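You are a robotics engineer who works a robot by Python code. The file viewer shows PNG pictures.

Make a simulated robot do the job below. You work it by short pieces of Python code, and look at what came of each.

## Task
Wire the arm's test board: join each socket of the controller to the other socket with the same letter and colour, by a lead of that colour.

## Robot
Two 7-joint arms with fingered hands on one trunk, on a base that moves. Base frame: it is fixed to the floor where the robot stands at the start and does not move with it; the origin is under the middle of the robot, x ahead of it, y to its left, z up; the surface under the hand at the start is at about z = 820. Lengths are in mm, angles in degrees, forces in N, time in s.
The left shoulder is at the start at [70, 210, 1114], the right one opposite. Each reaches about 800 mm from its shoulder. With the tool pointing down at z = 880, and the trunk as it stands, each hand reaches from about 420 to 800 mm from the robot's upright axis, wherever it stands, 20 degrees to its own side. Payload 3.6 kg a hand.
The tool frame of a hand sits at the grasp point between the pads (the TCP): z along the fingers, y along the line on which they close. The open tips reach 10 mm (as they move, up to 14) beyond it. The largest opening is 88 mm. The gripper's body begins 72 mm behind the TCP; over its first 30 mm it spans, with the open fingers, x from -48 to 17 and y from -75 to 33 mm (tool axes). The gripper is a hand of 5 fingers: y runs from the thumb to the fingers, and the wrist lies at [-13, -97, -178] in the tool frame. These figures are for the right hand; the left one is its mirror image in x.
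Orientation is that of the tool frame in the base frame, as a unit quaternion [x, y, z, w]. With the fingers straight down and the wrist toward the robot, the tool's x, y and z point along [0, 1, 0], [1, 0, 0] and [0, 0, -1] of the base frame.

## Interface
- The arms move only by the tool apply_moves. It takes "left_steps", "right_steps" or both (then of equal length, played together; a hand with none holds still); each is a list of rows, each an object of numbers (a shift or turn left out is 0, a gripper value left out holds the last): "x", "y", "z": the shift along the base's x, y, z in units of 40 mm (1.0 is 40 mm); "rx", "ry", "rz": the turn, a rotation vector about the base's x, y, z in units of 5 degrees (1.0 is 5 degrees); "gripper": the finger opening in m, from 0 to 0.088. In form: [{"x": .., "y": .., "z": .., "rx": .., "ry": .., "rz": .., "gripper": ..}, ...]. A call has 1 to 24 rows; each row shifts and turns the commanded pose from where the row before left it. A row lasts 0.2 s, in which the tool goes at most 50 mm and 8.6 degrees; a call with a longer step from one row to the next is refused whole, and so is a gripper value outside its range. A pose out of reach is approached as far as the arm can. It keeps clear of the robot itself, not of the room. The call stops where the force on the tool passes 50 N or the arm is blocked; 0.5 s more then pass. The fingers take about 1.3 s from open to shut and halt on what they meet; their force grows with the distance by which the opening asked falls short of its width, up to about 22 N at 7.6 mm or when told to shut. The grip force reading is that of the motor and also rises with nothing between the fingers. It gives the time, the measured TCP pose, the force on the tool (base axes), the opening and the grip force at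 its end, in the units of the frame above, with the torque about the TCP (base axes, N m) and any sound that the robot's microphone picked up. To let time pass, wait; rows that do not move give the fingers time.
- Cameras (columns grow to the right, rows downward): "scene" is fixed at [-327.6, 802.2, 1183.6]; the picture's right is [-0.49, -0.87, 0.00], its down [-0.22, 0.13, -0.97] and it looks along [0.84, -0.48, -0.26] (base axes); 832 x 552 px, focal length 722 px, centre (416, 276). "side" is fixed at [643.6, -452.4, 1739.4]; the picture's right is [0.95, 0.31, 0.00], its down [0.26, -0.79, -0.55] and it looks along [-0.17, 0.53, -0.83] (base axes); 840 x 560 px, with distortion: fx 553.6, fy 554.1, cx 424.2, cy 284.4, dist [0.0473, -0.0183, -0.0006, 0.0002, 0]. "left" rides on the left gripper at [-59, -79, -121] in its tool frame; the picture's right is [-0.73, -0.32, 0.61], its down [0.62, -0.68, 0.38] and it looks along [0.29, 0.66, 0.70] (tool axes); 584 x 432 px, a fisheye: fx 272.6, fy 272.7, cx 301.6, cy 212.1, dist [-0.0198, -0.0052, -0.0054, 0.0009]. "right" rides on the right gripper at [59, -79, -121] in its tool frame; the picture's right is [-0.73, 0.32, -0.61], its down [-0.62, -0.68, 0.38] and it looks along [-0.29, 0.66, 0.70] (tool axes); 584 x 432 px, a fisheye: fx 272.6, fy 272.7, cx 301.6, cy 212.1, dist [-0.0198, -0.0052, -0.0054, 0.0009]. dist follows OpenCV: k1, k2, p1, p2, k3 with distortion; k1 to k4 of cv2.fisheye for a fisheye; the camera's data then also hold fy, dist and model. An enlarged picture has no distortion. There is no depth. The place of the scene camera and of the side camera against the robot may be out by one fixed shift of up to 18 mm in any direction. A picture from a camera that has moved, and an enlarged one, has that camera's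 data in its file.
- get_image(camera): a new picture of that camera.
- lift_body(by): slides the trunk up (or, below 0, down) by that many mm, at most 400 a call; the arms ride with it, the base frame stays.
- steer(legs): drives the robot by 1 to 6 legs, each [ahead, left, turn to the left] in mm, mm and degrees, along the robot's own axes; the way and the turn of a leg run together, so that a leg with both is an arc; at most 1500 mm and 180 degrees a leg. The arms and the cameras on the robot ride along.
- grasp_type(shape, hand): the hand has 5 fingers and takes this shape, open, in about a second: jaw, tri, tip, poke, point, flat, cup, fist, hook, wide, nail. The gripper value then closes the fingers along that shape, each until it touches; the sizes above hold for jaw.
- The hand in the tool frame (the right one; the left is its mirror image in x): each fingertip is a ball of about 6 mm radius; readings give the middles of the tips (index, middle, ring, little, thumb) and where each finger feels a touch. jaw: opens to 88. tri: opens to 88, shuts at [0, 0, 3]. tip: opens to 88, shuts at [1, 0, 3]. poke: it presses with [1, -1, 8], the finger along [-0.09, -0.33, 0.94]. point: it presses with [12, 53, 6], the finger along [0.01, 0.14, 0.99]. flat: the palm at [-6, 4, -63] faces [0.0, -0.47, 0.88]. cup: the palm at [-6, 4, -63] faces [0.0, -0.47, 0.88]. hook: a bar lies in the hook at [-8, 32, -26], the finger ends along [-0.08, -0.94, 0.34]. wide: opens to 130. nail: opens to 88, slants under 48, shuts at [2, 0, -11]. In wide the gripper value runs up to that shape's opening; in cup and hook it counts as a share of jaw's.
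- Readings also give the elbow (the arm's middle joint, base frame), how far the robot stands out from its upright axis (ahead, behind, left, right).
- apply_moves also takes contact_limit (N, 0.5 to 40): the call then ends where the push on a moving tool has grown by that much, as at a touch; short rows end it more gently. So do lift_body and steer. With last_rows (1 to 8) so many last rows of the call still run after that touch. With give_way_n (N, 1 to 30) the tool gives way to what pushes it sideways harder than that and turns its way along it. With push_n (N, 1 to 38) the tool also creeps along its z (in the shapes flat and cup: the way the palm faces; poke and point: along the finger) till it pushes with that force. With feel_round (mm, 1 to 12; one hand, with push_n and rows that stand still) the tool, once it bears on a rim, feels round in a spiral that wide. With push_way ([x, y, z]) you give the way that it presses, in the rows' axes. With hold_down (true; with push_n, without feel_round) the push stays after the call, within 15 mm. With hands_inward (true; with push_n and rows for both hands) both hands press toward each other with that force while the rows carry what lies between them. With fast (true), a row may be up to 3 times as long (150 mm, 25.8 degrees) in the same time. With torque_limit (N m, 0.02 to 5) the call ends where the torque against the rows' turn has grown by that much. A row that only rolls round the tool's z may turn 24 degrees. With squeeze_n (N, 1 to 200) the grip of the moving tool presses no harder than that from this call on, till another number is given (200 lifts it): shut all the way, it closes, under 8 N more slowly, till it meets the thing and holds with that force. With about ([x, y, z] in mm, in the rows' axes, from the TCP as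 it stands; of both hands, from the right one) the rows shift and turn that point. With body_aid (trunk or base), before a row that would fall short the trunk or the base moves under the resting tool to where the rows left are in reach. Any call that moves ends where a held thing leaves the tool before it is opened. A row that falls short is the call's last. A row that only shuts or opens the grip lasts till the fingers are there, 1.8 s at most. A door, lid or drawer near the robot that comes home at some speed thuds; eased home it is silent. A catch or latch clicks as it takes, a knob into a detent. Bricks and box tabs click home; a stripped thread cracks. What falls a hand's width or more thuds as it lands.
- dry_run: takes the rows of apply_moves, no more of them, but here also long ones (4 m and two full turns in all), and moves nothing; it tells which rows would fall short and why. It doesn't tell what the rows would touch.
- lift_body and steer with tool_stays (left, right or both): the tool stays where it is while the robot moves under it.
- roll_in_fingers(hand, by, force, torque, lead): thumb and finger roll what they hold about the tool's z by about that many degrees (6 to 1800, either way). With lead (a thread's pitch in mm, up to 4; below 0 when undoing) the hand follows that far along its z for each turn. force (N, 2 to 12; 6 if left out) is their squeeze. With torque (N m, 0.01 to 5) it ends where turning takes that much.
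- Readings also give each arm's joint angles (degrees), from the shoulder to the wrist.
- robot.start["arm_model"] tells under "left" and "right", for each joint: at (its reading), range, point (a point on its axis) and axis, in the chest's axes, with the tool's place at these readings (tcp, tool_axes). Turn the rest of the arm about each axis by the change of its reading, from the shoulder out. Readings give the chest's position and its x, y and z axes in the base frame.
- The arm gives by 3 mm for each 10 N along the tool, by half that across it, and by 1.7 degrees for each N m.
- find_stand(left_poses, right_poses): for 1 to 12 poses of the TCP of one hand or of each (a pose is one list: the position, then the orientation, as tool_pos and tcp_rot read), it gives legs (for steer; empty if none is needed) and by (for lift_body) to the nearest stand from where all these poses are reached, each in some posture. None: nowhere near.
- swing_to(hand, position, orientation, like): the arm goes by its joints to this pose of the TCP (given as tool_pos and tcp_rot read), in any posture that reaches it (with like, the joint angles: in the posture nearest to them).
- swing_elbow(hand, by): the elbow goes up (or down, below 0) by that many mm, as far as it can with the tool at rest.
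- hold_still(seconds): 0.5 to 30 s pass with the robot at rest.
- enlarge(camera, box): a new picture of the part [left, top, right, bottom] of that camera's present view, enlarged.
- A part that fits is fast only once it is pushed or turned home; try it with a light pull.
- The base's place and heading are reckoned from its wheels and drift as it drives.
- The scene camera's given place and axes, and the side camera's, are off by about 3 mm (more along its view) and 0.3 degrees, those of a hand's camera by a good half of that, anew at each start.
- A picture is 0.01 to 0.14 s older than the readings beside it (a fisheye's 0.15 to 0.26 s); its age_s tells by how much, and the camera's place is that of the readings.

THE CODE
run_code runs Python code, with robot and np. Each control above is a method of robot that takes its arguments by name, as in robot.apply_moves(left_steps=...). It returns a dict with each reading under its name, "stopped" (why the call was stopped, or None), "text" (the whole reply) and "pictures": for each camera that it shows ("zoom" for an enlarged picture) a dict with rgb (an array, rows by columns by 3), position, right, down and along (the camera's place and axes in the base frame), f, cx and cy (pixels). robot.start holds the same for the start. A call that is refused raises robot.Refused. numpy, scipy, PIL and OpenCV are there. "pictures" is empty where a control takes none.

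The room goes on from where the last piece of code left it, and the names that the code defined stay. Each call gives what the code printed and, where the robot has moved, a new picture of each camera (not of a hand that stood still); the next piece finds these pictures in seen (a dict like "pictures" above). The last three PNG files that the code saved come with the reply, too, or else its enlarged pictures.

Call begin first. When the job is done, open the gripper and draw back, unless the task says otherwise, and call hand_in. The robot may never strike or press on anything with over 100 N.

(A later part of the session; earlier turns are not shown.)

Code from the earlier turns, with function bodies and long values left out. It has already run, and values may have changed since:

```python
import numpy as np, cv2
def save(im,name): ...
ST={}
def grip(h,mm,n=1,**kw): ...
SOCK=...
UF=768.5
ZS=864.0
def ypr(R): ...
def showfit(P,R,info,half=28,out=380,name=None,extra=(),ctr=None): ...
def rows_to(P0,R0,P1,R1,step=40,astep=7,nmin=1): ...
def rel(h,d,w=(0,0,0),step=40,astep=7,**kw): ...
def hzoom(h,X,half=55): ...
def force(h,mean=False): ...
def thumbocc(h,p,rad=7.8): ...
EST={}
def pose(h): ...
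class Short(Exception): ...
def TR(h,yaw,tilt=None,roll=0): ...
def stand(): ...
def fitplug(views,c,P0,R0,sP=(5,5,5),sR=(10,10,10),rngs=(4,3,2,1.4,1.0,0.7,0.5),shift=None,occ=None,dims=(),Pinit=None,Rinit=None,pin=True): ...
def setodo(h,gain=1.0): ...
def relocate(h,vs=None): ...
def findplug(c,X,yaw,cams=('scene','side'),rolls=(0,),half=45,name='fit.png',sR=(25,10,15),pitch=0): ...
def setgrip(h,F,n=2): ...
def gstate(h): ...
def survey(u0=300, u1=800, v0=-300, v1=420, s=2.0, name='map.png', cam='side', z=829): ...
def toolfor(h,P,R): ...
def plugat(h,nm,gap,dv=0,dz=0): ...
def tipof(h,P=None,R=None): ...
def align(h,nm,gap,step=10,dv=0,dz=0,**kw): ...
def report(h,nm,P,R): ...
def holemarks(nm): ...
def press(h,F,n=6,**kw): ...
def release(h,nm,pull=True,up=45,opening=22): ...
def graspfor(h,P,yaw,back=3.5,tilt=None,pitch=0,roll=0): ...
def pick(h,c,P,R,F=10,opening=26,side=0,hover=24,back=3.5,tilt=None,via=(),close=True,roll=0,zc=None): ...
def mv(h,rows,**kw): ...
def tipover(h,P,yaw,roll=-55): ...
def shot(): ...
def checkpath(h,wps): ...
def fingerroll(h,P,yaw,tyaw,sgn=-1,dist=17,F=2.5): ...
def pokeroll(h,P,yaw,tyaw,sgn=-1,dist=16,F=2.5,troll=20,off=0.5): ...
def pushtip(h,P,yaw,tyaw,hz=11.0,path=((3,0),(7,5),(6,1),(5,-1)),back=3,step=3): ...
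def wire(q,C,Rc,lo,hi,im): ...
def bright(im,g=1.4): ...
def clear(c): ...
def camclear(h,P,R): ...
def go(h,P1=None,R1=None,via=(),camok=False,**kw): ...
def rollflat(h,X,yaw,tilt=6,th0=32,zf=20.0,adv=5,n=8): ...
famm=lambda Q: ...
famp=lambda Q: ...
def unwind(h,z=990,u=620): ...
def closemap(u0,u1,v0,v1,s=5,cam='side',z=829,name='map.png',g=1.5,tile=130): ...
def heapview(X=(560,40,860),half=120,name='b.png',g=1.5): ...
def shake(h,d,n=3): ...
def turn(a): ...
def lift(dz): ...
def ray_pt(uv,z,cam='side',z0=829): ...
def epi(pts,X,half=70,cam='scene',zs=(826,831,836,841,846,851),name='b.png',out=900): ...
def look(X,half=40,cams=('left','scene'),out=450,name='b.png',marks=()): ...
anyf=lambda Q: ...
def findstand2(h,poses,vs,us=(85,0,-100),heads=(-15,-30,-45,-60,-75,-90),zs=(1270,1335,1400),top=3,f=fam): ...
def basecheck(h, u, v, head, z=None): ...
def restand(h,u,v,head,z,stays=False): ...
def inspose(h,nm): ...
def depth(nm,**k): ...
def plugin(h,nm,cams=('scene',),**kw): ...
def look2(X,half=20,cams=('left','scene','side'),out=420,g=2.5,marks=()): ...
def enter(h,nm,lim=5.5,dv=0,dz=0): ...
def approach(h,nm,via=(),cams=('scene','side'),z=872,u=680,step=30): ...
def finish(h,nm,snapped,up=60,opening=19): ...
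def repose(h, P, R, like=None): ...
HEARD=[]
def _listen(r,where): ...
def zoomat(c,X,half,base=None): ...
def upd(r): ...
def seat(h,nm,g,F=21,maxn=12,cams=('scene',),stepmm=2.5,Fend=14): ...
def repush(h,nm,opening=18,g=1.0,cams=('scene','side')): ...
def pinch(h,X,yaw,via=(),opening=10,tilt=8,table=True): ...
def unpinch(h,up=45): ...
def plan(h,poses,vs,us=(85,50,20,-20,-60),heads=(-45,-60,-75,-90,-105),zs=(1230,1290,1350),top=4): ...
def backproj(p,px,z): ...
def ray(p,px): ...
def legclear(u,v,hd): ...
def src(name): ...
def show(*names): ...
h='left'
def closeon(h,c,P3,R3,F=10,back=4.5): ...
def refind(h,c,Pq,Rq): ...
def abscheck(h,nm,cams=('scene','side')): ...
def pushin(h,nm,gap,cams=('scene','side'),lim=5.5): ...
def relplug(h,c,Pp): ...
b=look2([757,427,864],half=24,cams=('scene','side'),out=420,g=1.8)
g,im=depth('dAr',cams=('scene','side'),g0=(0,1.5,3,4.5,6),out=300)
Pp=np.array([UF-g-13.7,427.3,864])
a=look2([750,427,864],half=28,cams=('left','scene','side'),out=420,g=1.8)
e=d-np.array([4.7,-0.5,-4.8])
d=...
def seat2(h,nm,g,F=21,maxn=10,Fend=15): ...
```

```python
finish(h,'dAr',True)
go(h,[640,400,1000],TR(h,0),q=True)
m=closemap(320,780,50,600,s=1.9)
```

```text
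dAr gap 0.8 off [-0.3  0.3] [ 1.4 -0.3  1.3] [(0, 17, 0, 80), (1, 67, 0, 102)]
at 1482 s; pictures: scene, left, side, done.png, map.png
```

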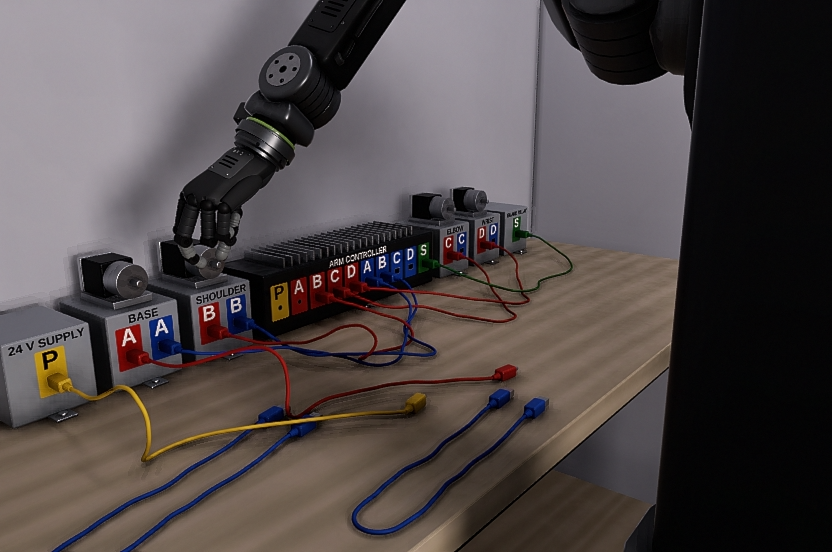

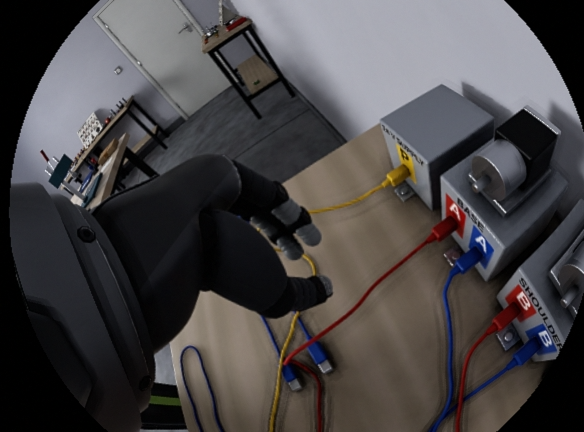

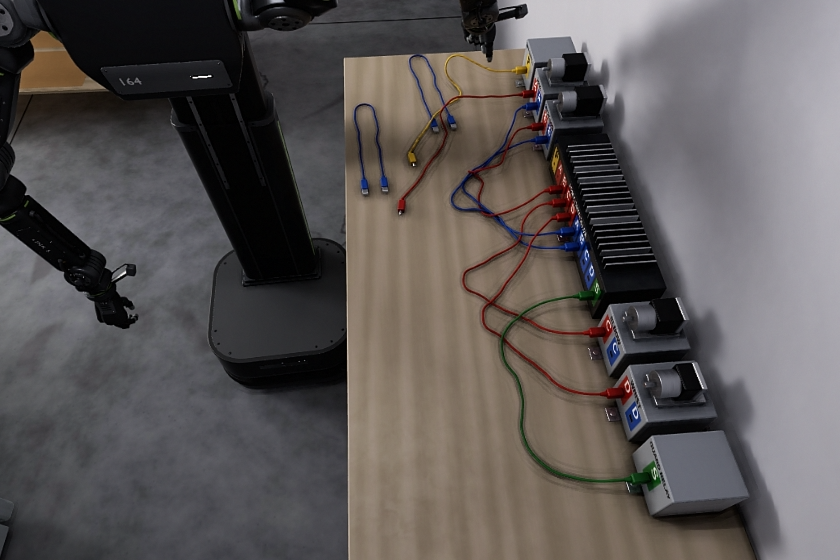

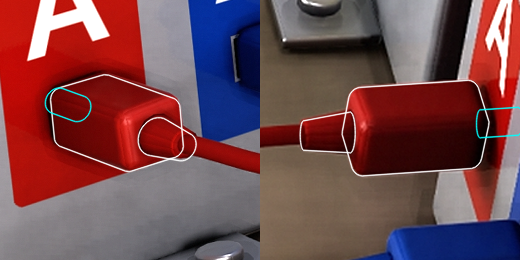

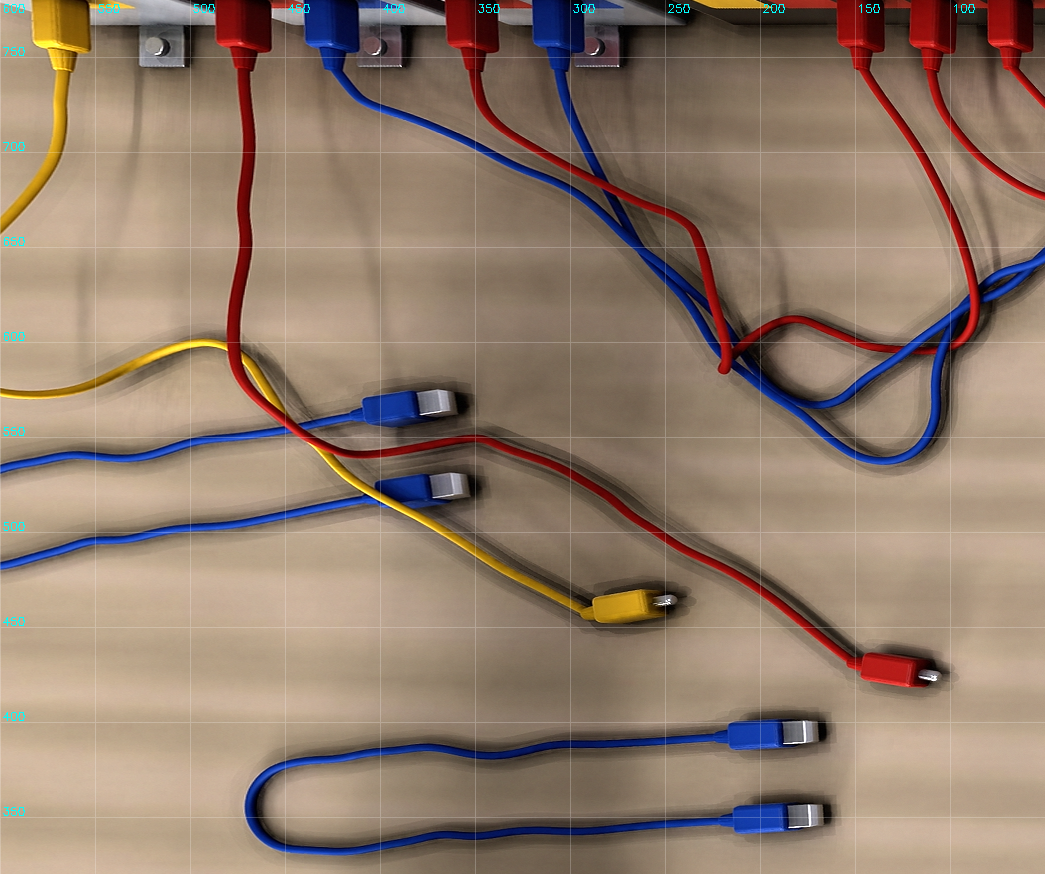

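```python
Pa,Ra,inf=findplug('r',[428,130],-98,rolls=(0,90),cams=('scene','side'))
Py,Ry,inf2=findplug('y',[462,268],-82,rolls=(0,90),cams=('scene','side'),name='fit2.png')
G,RG=graspfor(h,Pa,ypr(Ra)[0],back=4.5); Gy,RGy=graspfor(h,Py,ypr(Ry)[0],back=4.5)
print(plan(h,[(G,RG),(np.array([480,170,1000.]),TR(h,-60))],vs=(240,320,400,480),us=(-20,-60,-100,-140,-180),heads=(-75,-90,-105,-120),top=6))
print(plan(h,inspose(h,'cAr')+inspose(h,'cP'),vs=(40,120,200,280),us=(80,50,20),heads=(-75,-90,-105),top=6))
```

```text
plug [427.5 128.1 829.2] [-99.2  -0.1   2.4] [(0, 67, 16, 103), (1, 103, 23, 128)] [ 0.1 -0.   0.  -0.1]
plug [460.6 267.1 830.1] [-79.5  -1.6  88.5] [(0, 53, 4, 87), (1, 35, 29, 126)] [-0.1 -0.  -0.   0.1]
[(35.2, -180, 480, -105, 1350), (34.2, -180, 480, -120, 1230), (33.9, -140, 480, -120, 1230), (31.8, -140, 480, -120, 1350), (30.4, -140, 480, -105, 1350), (30.2, -180, 400, -105, 1230)]
(-180, 480, -105, 1350)
[(38.7, 50, 40, -90, 1230), (37.3, 80, 200, -105, 1230), (37.2, 80, 40, -90, 1230), (33.7, 50, 120, -75, 1230), (33.7, 20, 120, -75, 1230), (32.5, 50, 280, -105, 1230)]
(50, 40, -90, 1230)
at 1482 s; pictures: fit.png, fit2.png
```

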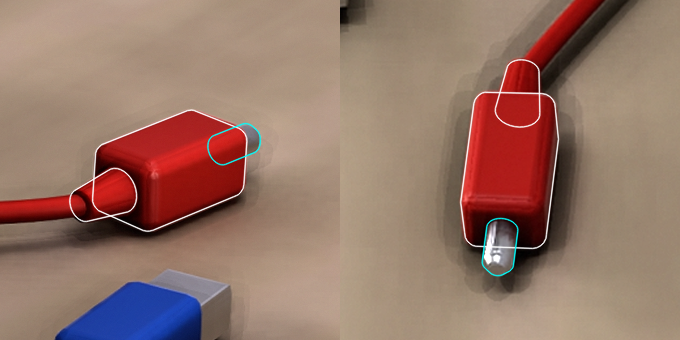

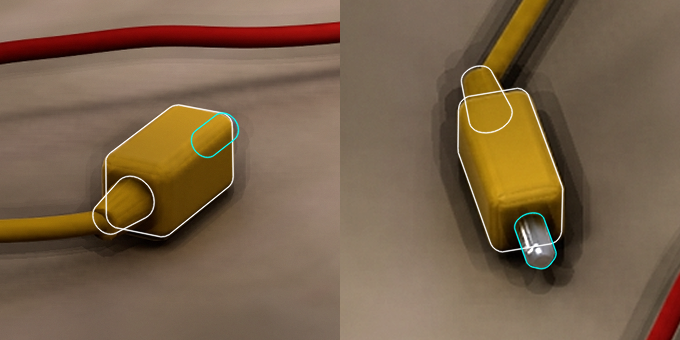

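```python
restand(h,-165,420,-105,1232)
grip(h,26)
go(h,G+[0,0,45],RG,via=[([430,160,950],TR(h,-70))],q=True)
P2,R2=refind(h,'r',Pa,Ra)
print(np.round(ST['left_joint angles']))
```

```text
drive None [-164.3  417.7 -105.2]
stand [-164.  418. -105. 1238.] hand [ 438.  327. 1001.]
refind [ 3.5 -3.1  0.3] [-99.4  -0.6  -0.9] [(0, 90, 17, 110)]
[ 125.   57.  121.  112.  -23.  -44. -120.]
at 1489 s; pictures: scene, right, left, side, b.png
```

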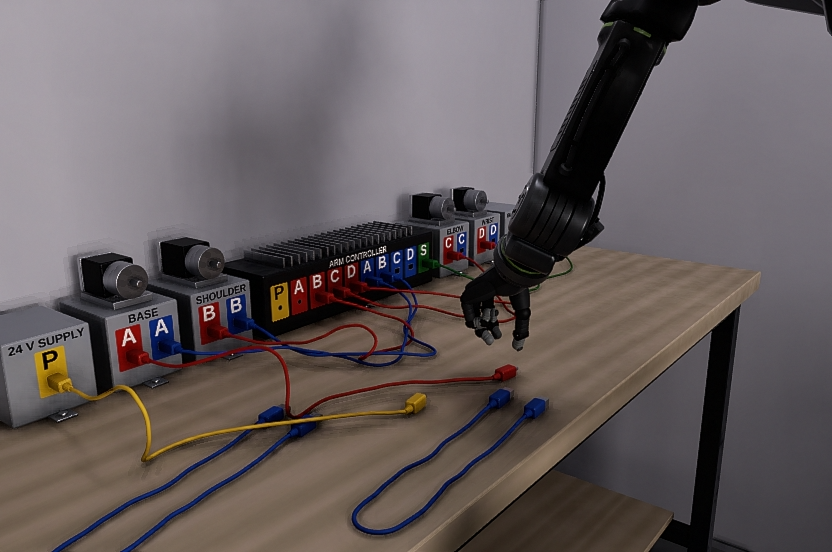

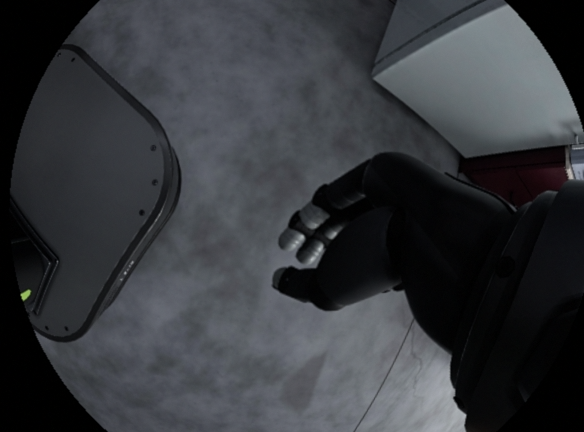

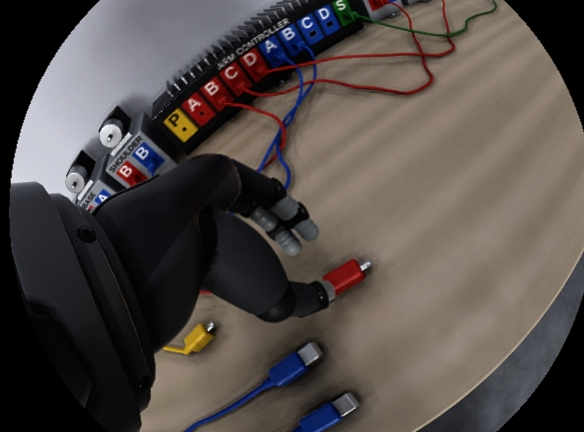

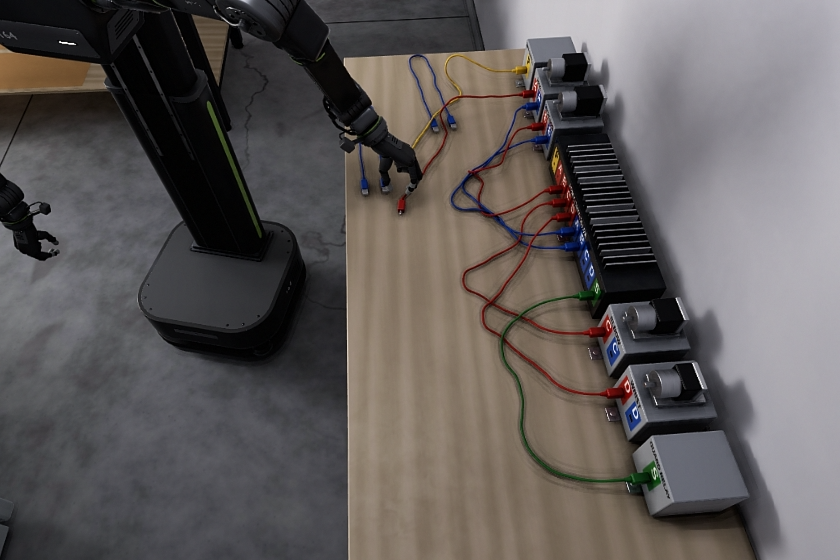

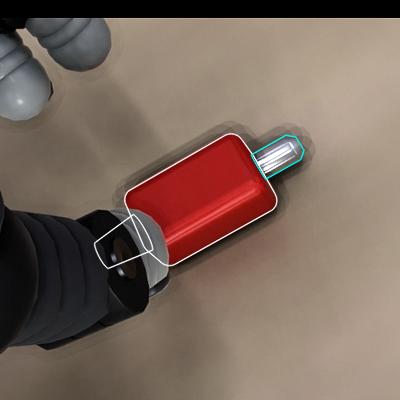

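```python
def pick2(h,c,P,R,**kw):
    try: return pick(h,c,P,R,**kw)
    except Short as e:
        if 'touched early' not in str(e): raise
        Pn=np.array([P[0],P[1],pose(h)[0][2]-4.5]); p=hzoom(h,Pn,50)
        P3,R3,inf=fitplug([p],c,Pn,R,sP=(6,6,6),sR=(2,2,3),shift=[0.01],occ=[thumbocc(h,p)],rngs=(6,4,3,2,1.2,.7,.5))
        dz=pose(h)[0][2]-P3[2]; print('early touch; plug below TCP by',dz.round(1),inf['n']); save(showfit(P3,R3,inf,half=30,out=400),'fit.png')
        if not (2.5<dz<6.8 and inf['n'][0][1]>60): raise
        closeon(h,c,P3,R3,F=kw.get('F',10),back=kw.get('back',4.5))
pick2(h,'r',P2,R2,F=10,opening=26,back=4.5)
P,R=pose(h); rel(h,[0,0,25],step=8)
go(h,[480,90,1060],TR(h,-70),via=[([440,130,930],R)],step=16,q=True)
gstate(h); print(np.round(ST['left_joint angles']),force(h).round(1))
```

```text
hover fit [ 0.3 -0.9 -0.1] [-99.3  -1.2  -0.9] [(0, 86, 17, 116)]
STOPPED: stopped in row 8 (left hand): touch
touch z 834.5 []
low fit [0.1 1.  0.6] [(0, 104, 28, 130)]
t 1495.9 w 11.9 F 9.7 [[-7.6, 10.1, 3.7], [7.9, 10.7, 2.7], [0.4, -12.6, 2.2]] ['[[-7.9, 5.9, 2.7], [8.5, 6.9, 3.3], -, -, [0.5, -8.4, 2.6]]']
t 1501.1 w 11.2 F 10.1 [[-7.6, 10.1, 3.7], [7.9, 10.7, 2.7], [0.4, -12.6, 2.2]] ['[[-7.7, 6.5, 3.7], [8.1, 7.1, 2.9], -, -, [-0.4, -9.4, 1.5]]']
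[148.  33. 105. 108. -29.   1. -92.] [-0.1  0.7 -0.5]
at 1501 s; pictures: scene, left, side, fit.png
```

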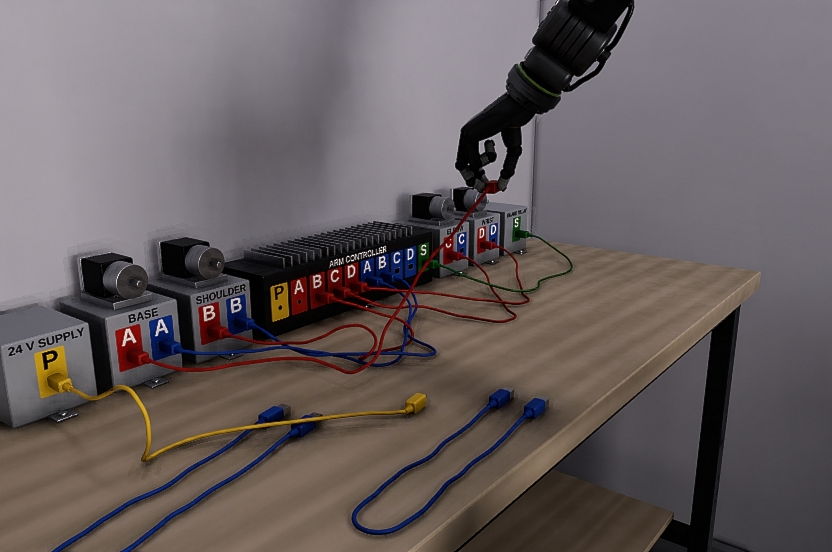

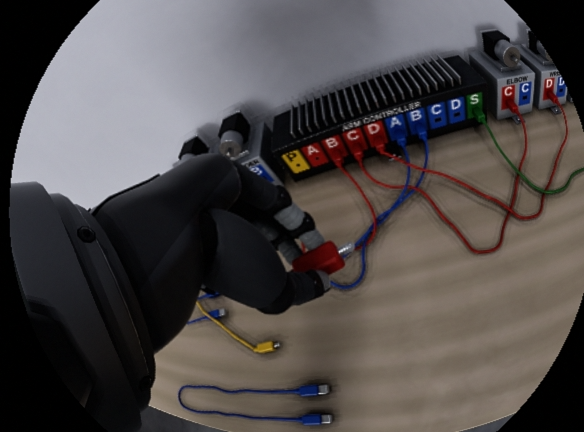

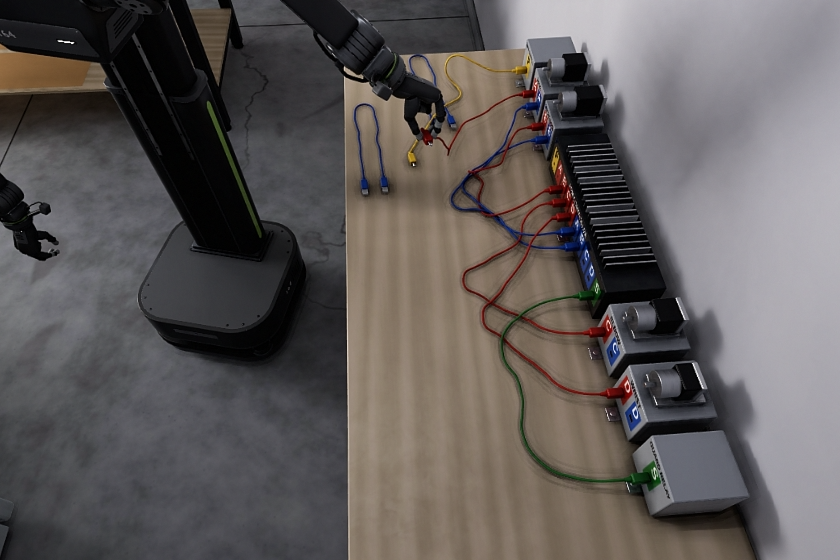

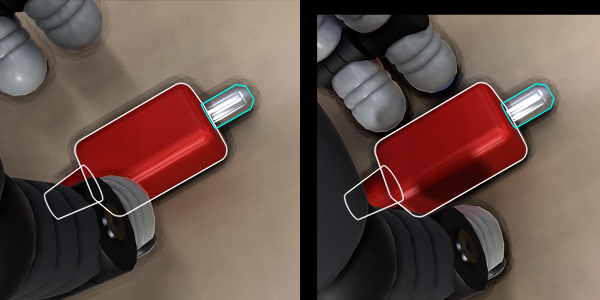

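```python
go(h,[490,130,1050],TR(h,-40),step=18,q=True)
restand(h,-50,400,-105,1236)
go(h,[610,130,1040],TR(h,-20),step=18,q=True)
restand(h,45,110,-88,1236,stays=True)
gstate(h); print(np.round(ST['left_joint angles']))
go(h,[665,145,930],TR(h,0),step=15,q=True)
relocate(h); print(np.round(ST['left_joint angles']),np.round(stand()))
```

```text
drive None [ -43.6  401.2 -105.4]
stand [ -44.  401. -105. 1242.] hand [ 605.  112. 1049.]
drive None [ 40.9 114.5 -87.8]
stand [  41.  114.  -88. 1242.] hand [ 608.  135. 1043.]
t 1515.1 w 10.5 F 10.0 [[-7.5, 9.5, 3.3], [6.9, 11.6, 3.0], [0.0, -11.7, 1.5]] ['[[-7.0, 6.1, 4.1], [7.5, 7.1, 2.2], -, -, [0.4, -8.5, 1.9]]']
[142.  30.  94. 136. -18.  -9. -79.]
locate [-1.63 -4.02 -0.78 -0.21 -0.09 -0.27] {'n': 141, 'tot': 372, 'med': 0.146, 'labs': ['cAb', 'cAr', 'cBb', 'cBr', 'cCr', 'cDr', 'cP', 'dBb', 'dBr'], 'sd': array([0.13, 0.14, 0.25, 0.1 , 0.11, 0.03])}
[122.  49. 114. 111.  -4.   6. -65.] [  39.  112.  -88. 1242.]
at 1518 s; pictures: scene, right, left, side, 2716_zoom.png, 2717_zoom.png
```

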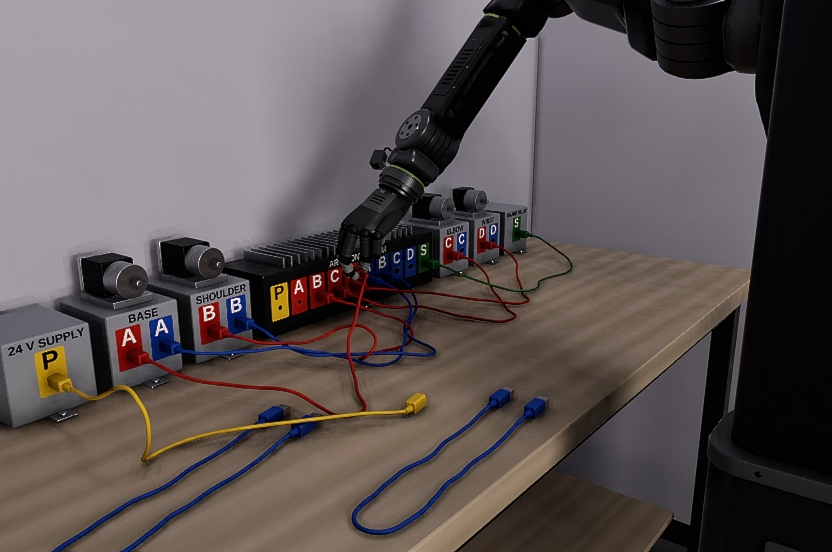

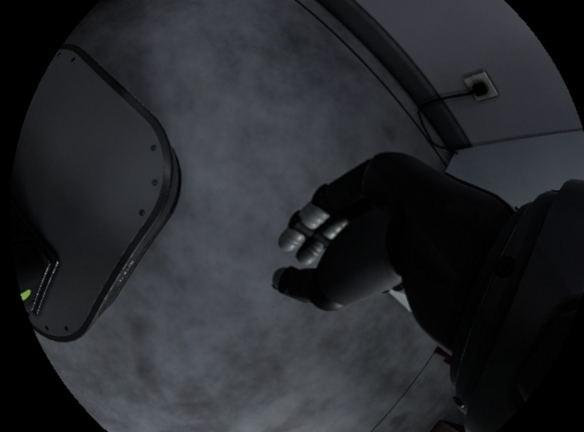

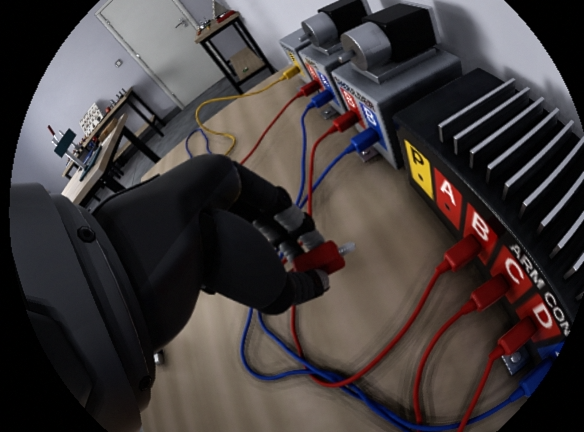

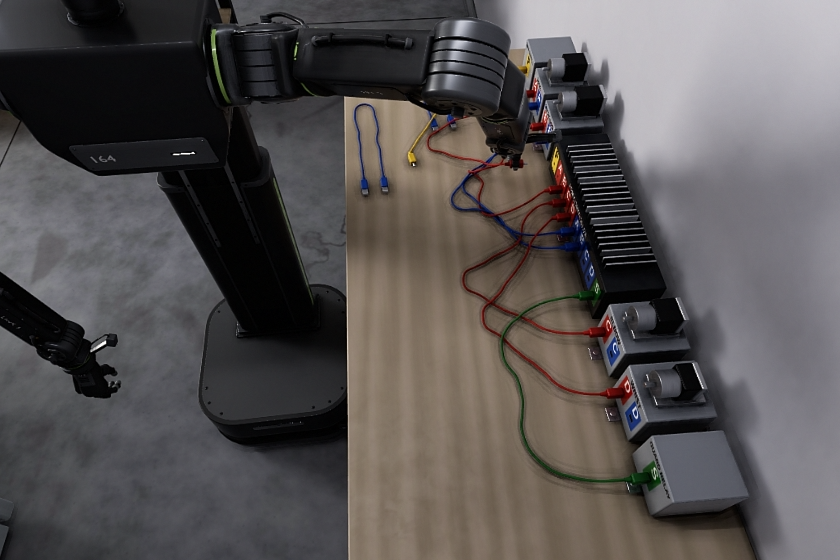

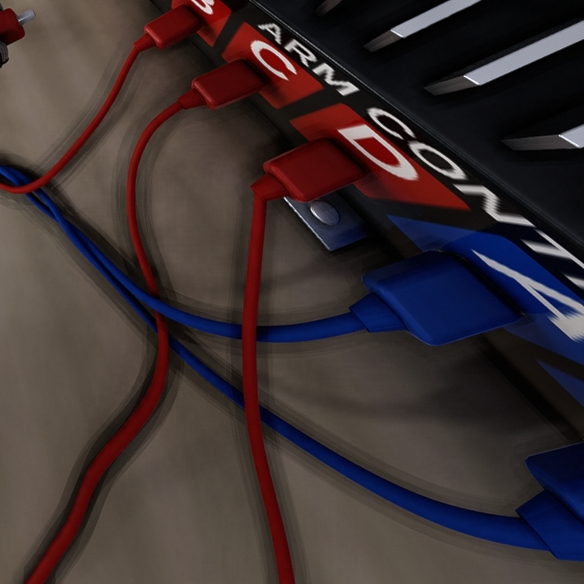

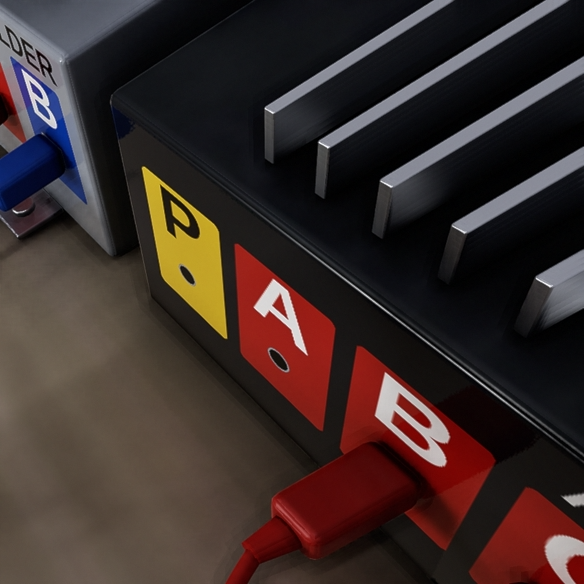

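```python
approach(h,'cAr',z=882,step=10,cams=('scene','side'))
```

```text
locate [ 1.12  0.1   1.03 -0.01  0.23  0.14] {'n': 135, 'tot': 293, 'med': 0.066, 'labs': ['cAb', 'cAr', 'cBr', 'cCr', 'cDr', 'cP', 'dBb', 'dBr'], 'sd': array([0.07, 0.11, 0.19, 0.13, 0.1 , 0.04])}
held [685.3 153.1 877. ] [-1.3 -0.4 -5.7] | in hand [ 4.1 -0.4 -6. ] [-1.5 -0.1 -5.8] [(0, 74, 19, 106), (1, 30, 7, 106), (2, 76, 20, 135)] sd [0.1 0.3 0.5 1.6 0.5 0.4] [-0.3 -0.9 -0.3 -1.3]
locate [ 0.21 -0.14  0.45  0.12 -0.04 -0.16] {'n': 117, 'tot': 295, 'med': 0.035, 'labs': ['cAr', 'cBr', 'cCr', 'cDr', 'cP', 'dBb', 'dBr'], 'sd': array([0.05, 0.08, 0.33, 0.16, 0.1 , 0.03])}
held [713.5 153.  864.3] [-0.1 -0.2 -4.3] | in hand [ 4.  -0.5 -6.1] [-1.2 -0.3 -4.5] [(0, 77, 29, 107), (1, 29, 6, 106), (2, 68, 19, 133)] sd [0.1 0.3 0.5 1.8 0.4 0.4] [-0.5 -0.7 -0.2 -1.3]
   tip - socket [-31.85  -0.33   0.25] ypr [-0.1 -0.2 -4.3]
q [107  59 127  93  -4  13 -61] F [ 0.2 -0.6  0. ]
at 1521 s; pictures: scene, left, side, appr.png
```

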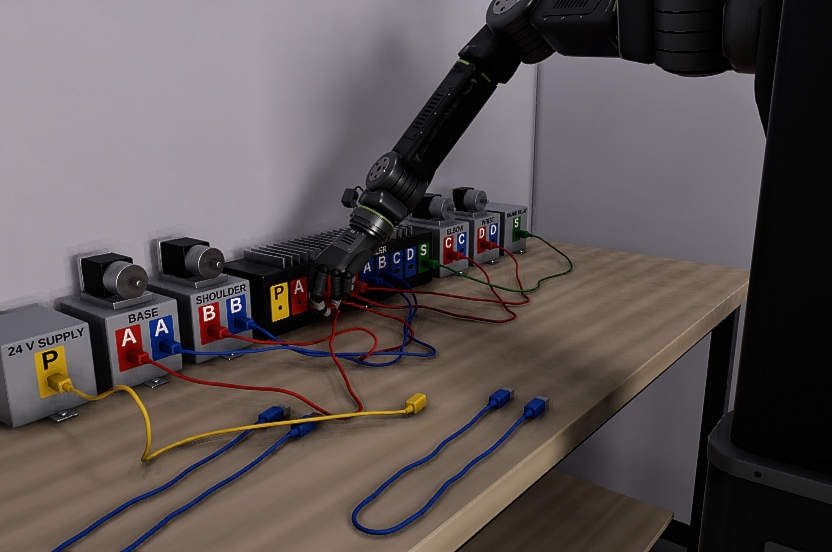

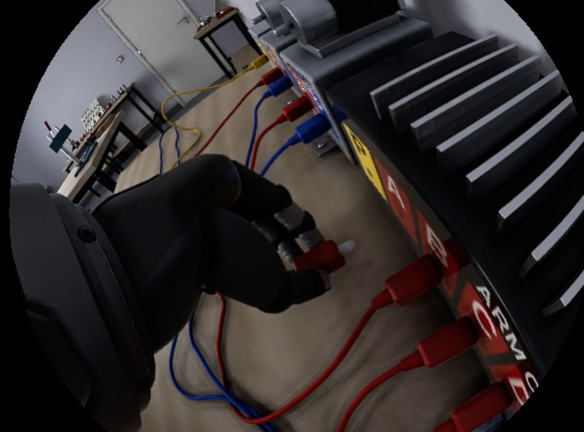

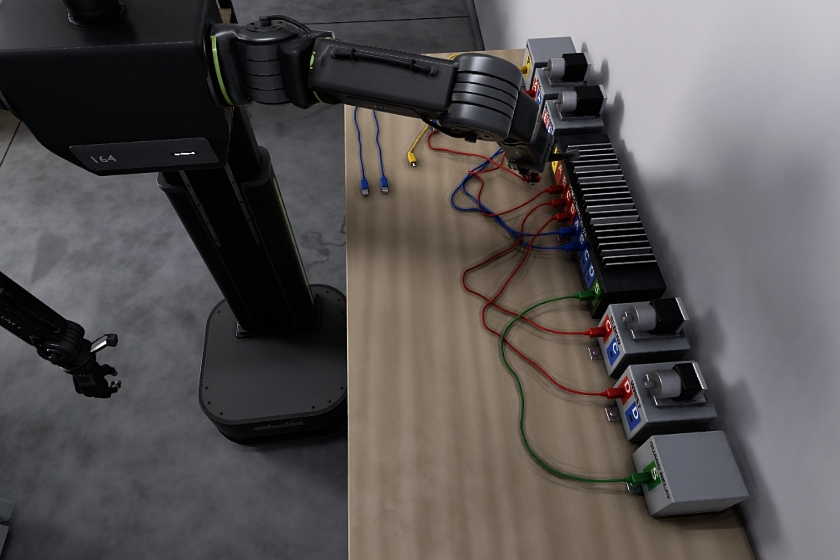

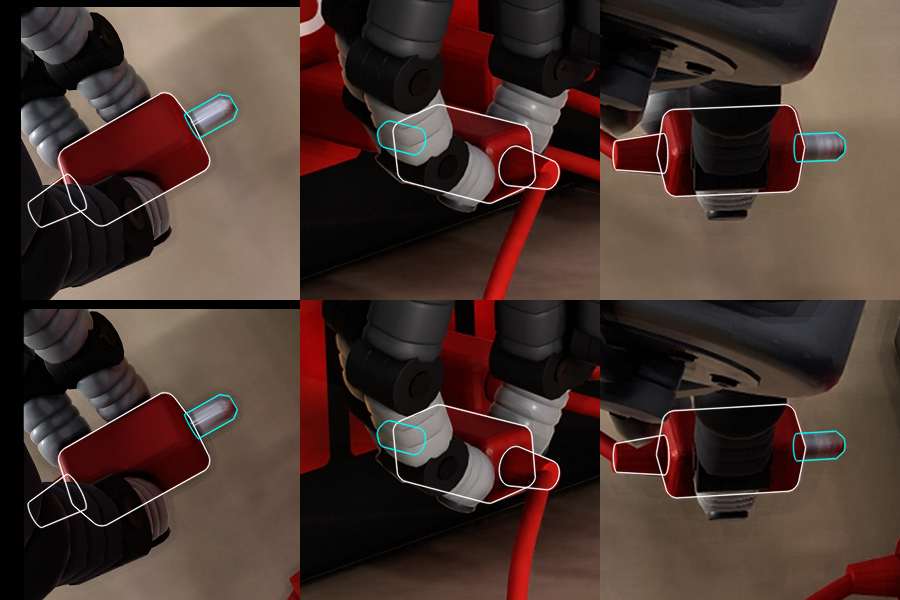

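```python
print(plugin(h,'cAr',cams=('scene','side'))); print(HEARD[-2:])
```

```text
tip - socket [-3.72 -0.07 -1.8 ] ypr [-0.7 -3.9 -4.9]
   tip - socket [-3.82 -0.06 -0.43] ypr [-0.9 -4.2 -4.5]
STOPPED: stopped in row 15 (left hand): touch
moved [7.5 0.8 0.2] F [-1.6 -0.   0.1]
cAr gap 5.92 off [-0.2  0.5] [ 0.2 -0.5 -7. ] [(0, 31, 0, 87)]  
cAr gap 6.35 off [0.2 1.1] [-1.  -2.6 -9.5] [(0, 29, 0, 84), (1, 34, 0, 103)]
   F [-6.1  0.7  1.1] tcp u 747.2
cAr gap 3.25 off [-0.3  0.7] [ 0.9 -2.  -6.8] [(0, 30, 0, 87)]
   F [-8.   4.5  0.2] tcp u 748.9
cAr gap 5.14 off [0.5 1.3] [-2.1 -3.5 -8.2] [(0, 32, 0, 85), (1, 38, 0, 103)]
   F [-8.1  1.2  1.6] tcp u 751.0
cAr gap 4.36 off [0.2 0.3] [ 0.9  0.6 -0.9] [(0, 3, 0, 85), (1, 3, 0, 103)]
   F [-13.1   2.3   0.2] tcp u 752.7
cAr gap -0.05 off [-0.  0.] [ 0.2 -0.6  0.9] [(0, 7, 0, 89)]
   F [-14.2   1.1  -0.4] tcp u 753.7
cAr gap -0.36 off [ 0. -0.] [-0.  -0.   0.4] [(0, 6, 0, 89)]
   F [-17.1  -0.1   0.1] tcp u 754.7
cAr gap -0.37 off [-0.1 -0. ] [ 0.8 -0.1  0.6] [(0, 7, 0, 89), (1, 2, 0, 103)]
   F [-14.8   3.1   1.4] tcp u 756.0
cAr gap -0.49 off [-0.1 -0.1] [0.5 0.2 0.4] [(0, 6, 0, 88), (1, 2, 0, 103)]
   F [-15.1   1.5   0.9] tcp u 757.1
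cAr gap -0.77 off [-0.1 -0.2] [ 0.2  0.3 -0.2] [(0, 7, 0, 88), (1, 3, 0, 102)]
   F [-16.3   0.    1.2] tcp u 758.4
NO SNAP
(np.float64(-0.7662145345087765), False)
[(1410.5, 'move', 'heard: pop'), (1469.7, 'move', 'heard: snap')]
at 1538 s; pictures: scene, left, side, held.png, seat.png
```

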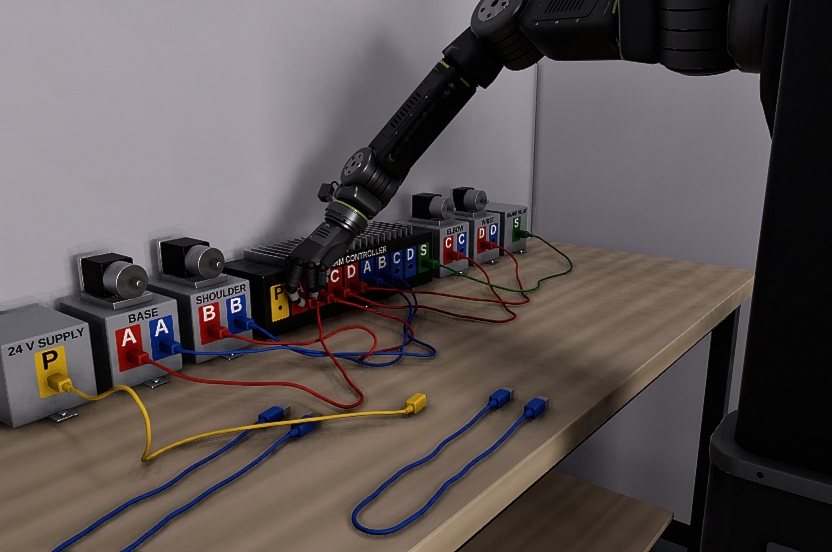

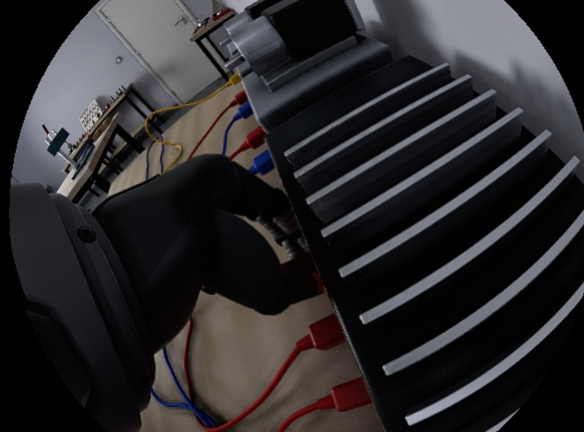

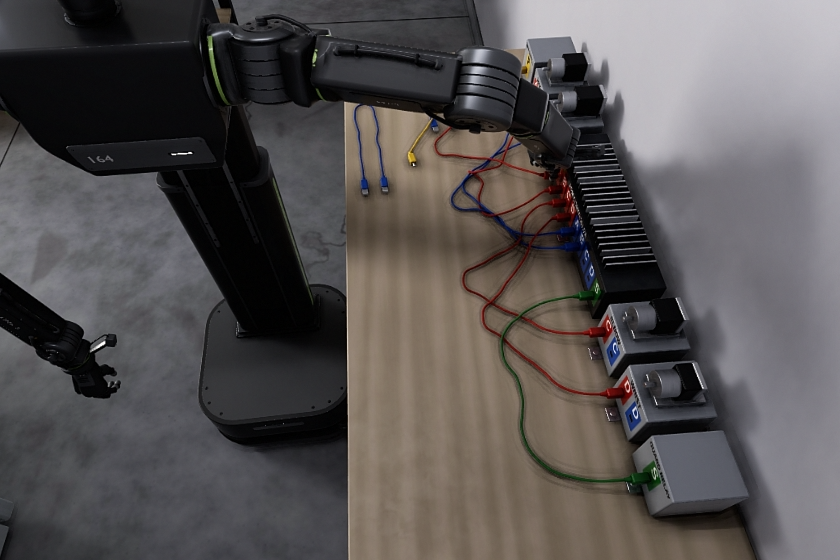

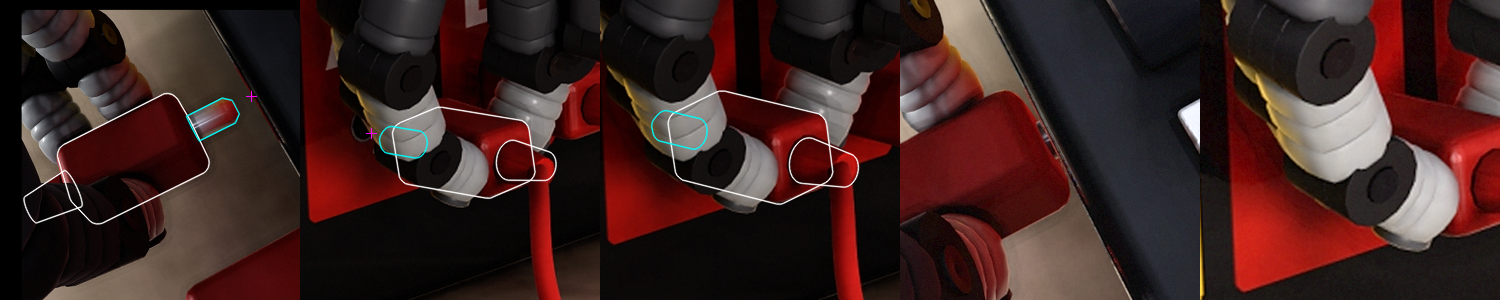

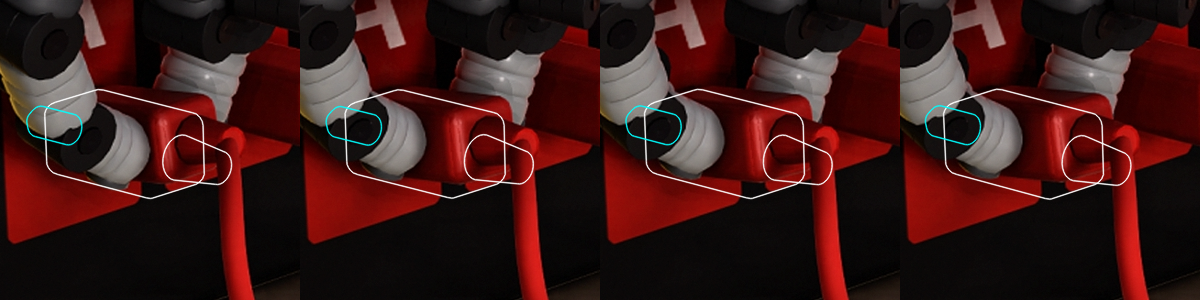

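```python
def recentre(h,nm,opening=18.5,cams=('scene','side')):
    c=SOCK[nm][1]; v=SOCK[nm][0]
    for i in range(3):
        f=force(h)
        if f[0]>-4: break
        rel(h,[f[0]*0.33,0,-0.3],step=1.5)
    print('F',force(h).round(1)); grip(h,opening,n=2)
    rel(h,[-6,0,0],step=2)
    go(h,pose(h)[0],TR(h,0),step=3,astep=2,q=True,camok=True,check=False,contact_limit=3)
    g,im=depth(nm,cams=cams,g0=(0,1.5,3,4.5,6),out=300); save(im,'held.png')
    Pp=np.array([UF-g-13.7,v,ZS]); d=relplug(h,c,Pp)
    return g,Pp,d
g,Pp,d=recentre(h,'cAr')
a=look2([750,153.3,864],half=28,cams=('left','scene','side'),out=420,g=1.8); save(a,'b.png')
```

```text
F [-2.7  1.9  1.5]
cAr gap 4.58 off [0.1 0.6] [-0.9 -1.5 -5.7] [(0, 30, 0, 87), (1, 29, 0, 101)]
plug rel hand [ 0.6 -0.5 -4.4] [-2.1 -0.5 -0.3] [(0, 34, 0, 87)] [ 0.4 -0.1 -0.4]
at 1543 s; pictures: scene, left, side, held.png, fit.png, b.png
```

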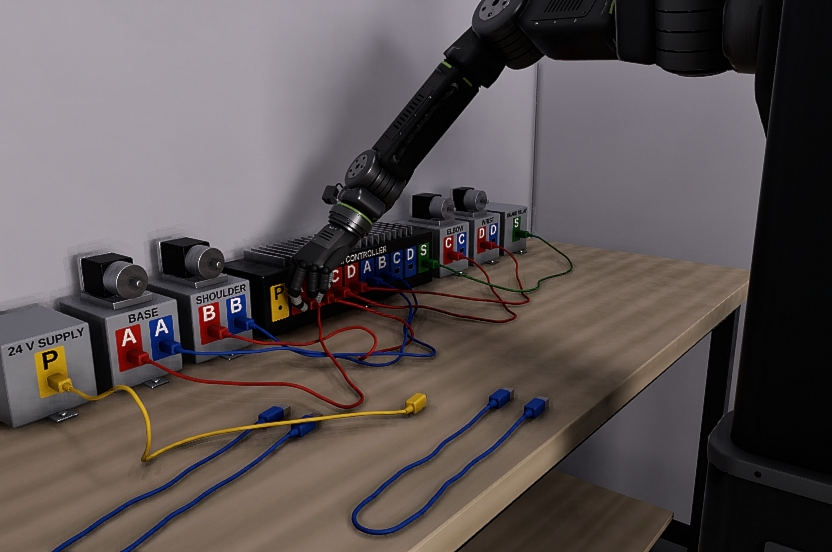

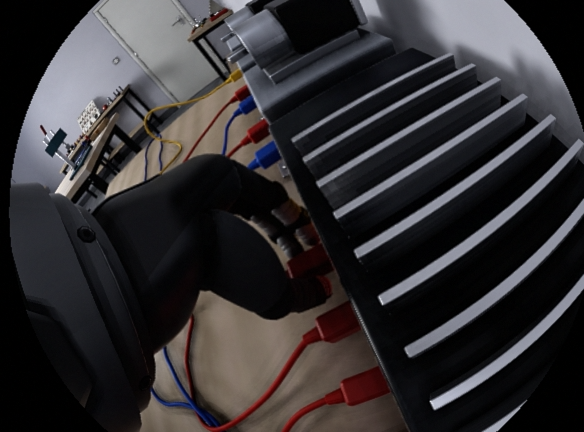

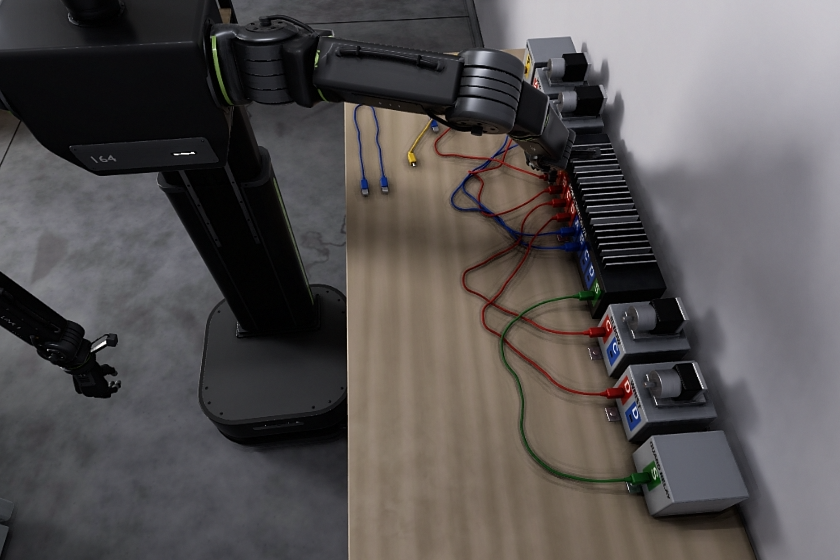

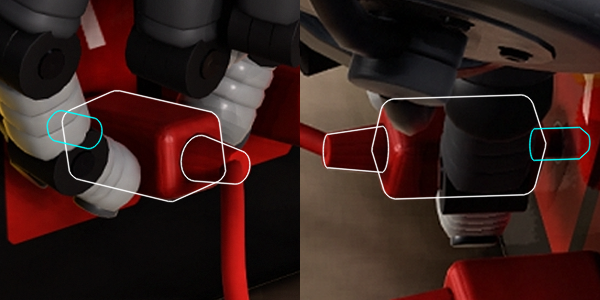

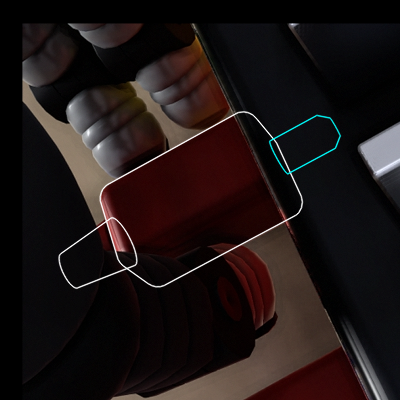

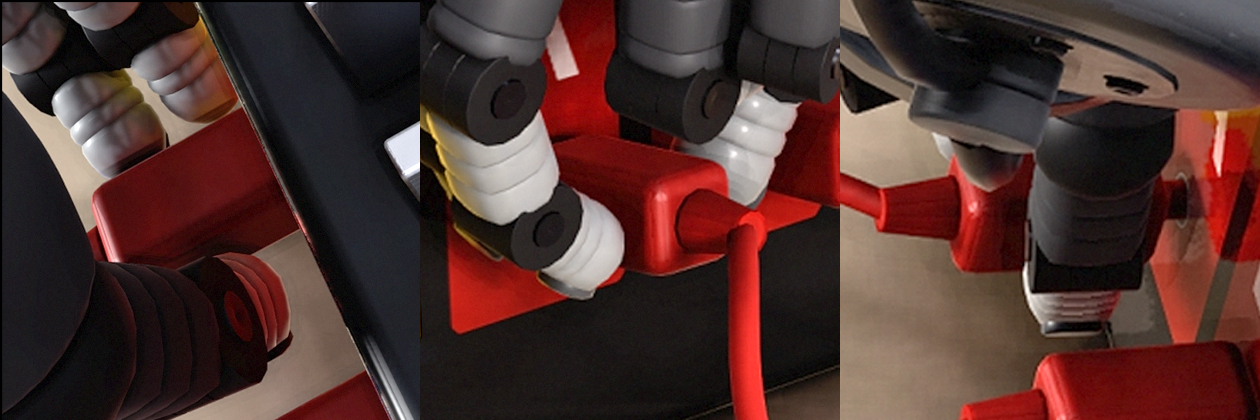

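```python
def setrel(h,c,Pp,d,want=(4.3,-0.5,-3.9)):
    for k in range(2):
        e=d-np.array(want); print('corr',e.round(1))
        if np.linalg.norm(e)<0.9: break
        assert np.linalg.norm(e)<7
        rel(h,e,step=2); d=relplug(h,c,Pp)
    EST[h]=[Pp-d,pose(h)[1],0.1]; return d
def seat2(h,nm,g,F=21,maxn=10,Fend=14,cams=('scene','side')):
    n0=len(HEARD); setgrip(h,F); ims=[]; home=0
    for i in range(maxn):
        f=-force(h)[0]
        mv(h,rows_to(np.zeros(3),np.eye(3),np.array([2 if f<12 else 1.5,0,0.]),np.eye(3),0.7)+[{}],contact_limit=12)
        f=force(h); g,im=depth(nm,cams=cams,g0=(0,1.5,3,4.5),out=300); print('   F',f.round(1)); ims.append(im[:,:300])
        sn=any('snap' in x[2] for x in HEARD[n0:]); home=home+1 if g<1.0 else 0
        if (sn and f[0]<-Fend) or (home>=3 and f[0]<-16) or f[0]<-21 or np.hypot(f[1],f[2])>9: break
    save(np.hstack(ims[-4:]),'seat.png'); return g,sn
d=setrel(h,'r',Pp,d)
g,sn=seat2(h,'cAr',g); print(g,sn)
if sn: finish(h,'cAr',sn)
```

```text
corr [-3.7 -0.  -0.5]
plug rel hand [ 1.8 -0.  -4. ] [-1.5 -0.5 -0.2] [(0, 42, 2, 98)] [ 0.2  0.3 -0.5]
corr [-2.5  0.5 -0.1]
plug rel hand [ 5.2 -0.  -4.2] [-1.7 -0.8 -0. ] [(0, 64, 0, 99)] [0.3 0.4 0.9]
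cAr gap 4.73 off [-0.   0.7] [-0.1 -1.6 -6.9] [(0, 24, 0, 86), (1, 30, 0, 102)]
   F [-2.8  0.7 -0.6]
cAr gap 4.6 off [0.4 0.7] [-1.3 -1.6 -6.3] [(0, 29, 0, 87), (1, 29, 0, 102)]
   F [-5.6 -0.6 -0.2]
cAr gap 4.59 off [0.5 1. ] [-1.5 -2.8 -6.6] [(0, 27, 0, 84), (1, 28, 0, 102)]
   F [-7.   0.5 -0.4]
cAr gap 3.19 off [-0.   0.9] [ 1.7 -1.6 -7.1] [(0, 26, 0, 88), (1, 7, 0, 102)]
   F [-10.4   0.7  -0.2]
cAr gap 2.3 off [-0.2  0.9] [ 1.6 -2.  -6.9] [(0, 25, 0, 88), (1, 3, 0, 102)]
   F [-14.    1.3  -0.7]
  >> heard: snap
cAr gap 1.05 off [0.2 1.1] [-1.2 -3.7 -9.5] [(0, 18, 0, 85), (1, 26, 0, 103)]
   F [-12.4   1.2   0. ]
cAr gap 0.9 off [-0.2  0.8] [ 0.7 -2.8 -8.4] [(0, 21, 0, 86), (1, 28, 0, 101)]
   F [-11.   -0.4  -0.2]
cAr gap 0.73 off [-0.1  0.9] [ 0.  -2.9 -7.3] [(0, 22, 0, 86), (1, 29, 0, 102)]
   F [-12.6   0.2   0.4]
cAr gap 0.64 off [-0.1  0.8] [-0.3 -2.2 -6.7] [(0, 24, 0, 86), (1, 32, 0, 102)]
   F [-15.2  -1.1   0.2]
0.6372389400406746 True
cAr gap 0.61 off [0.3 0.1] [-0.9  0.3 -0.4] [(0, 13, 0, 87), (1, 74, 0, 102)]
at 1564 s; pictures: scene, left, side, fit.png, seat.png, done.png
```

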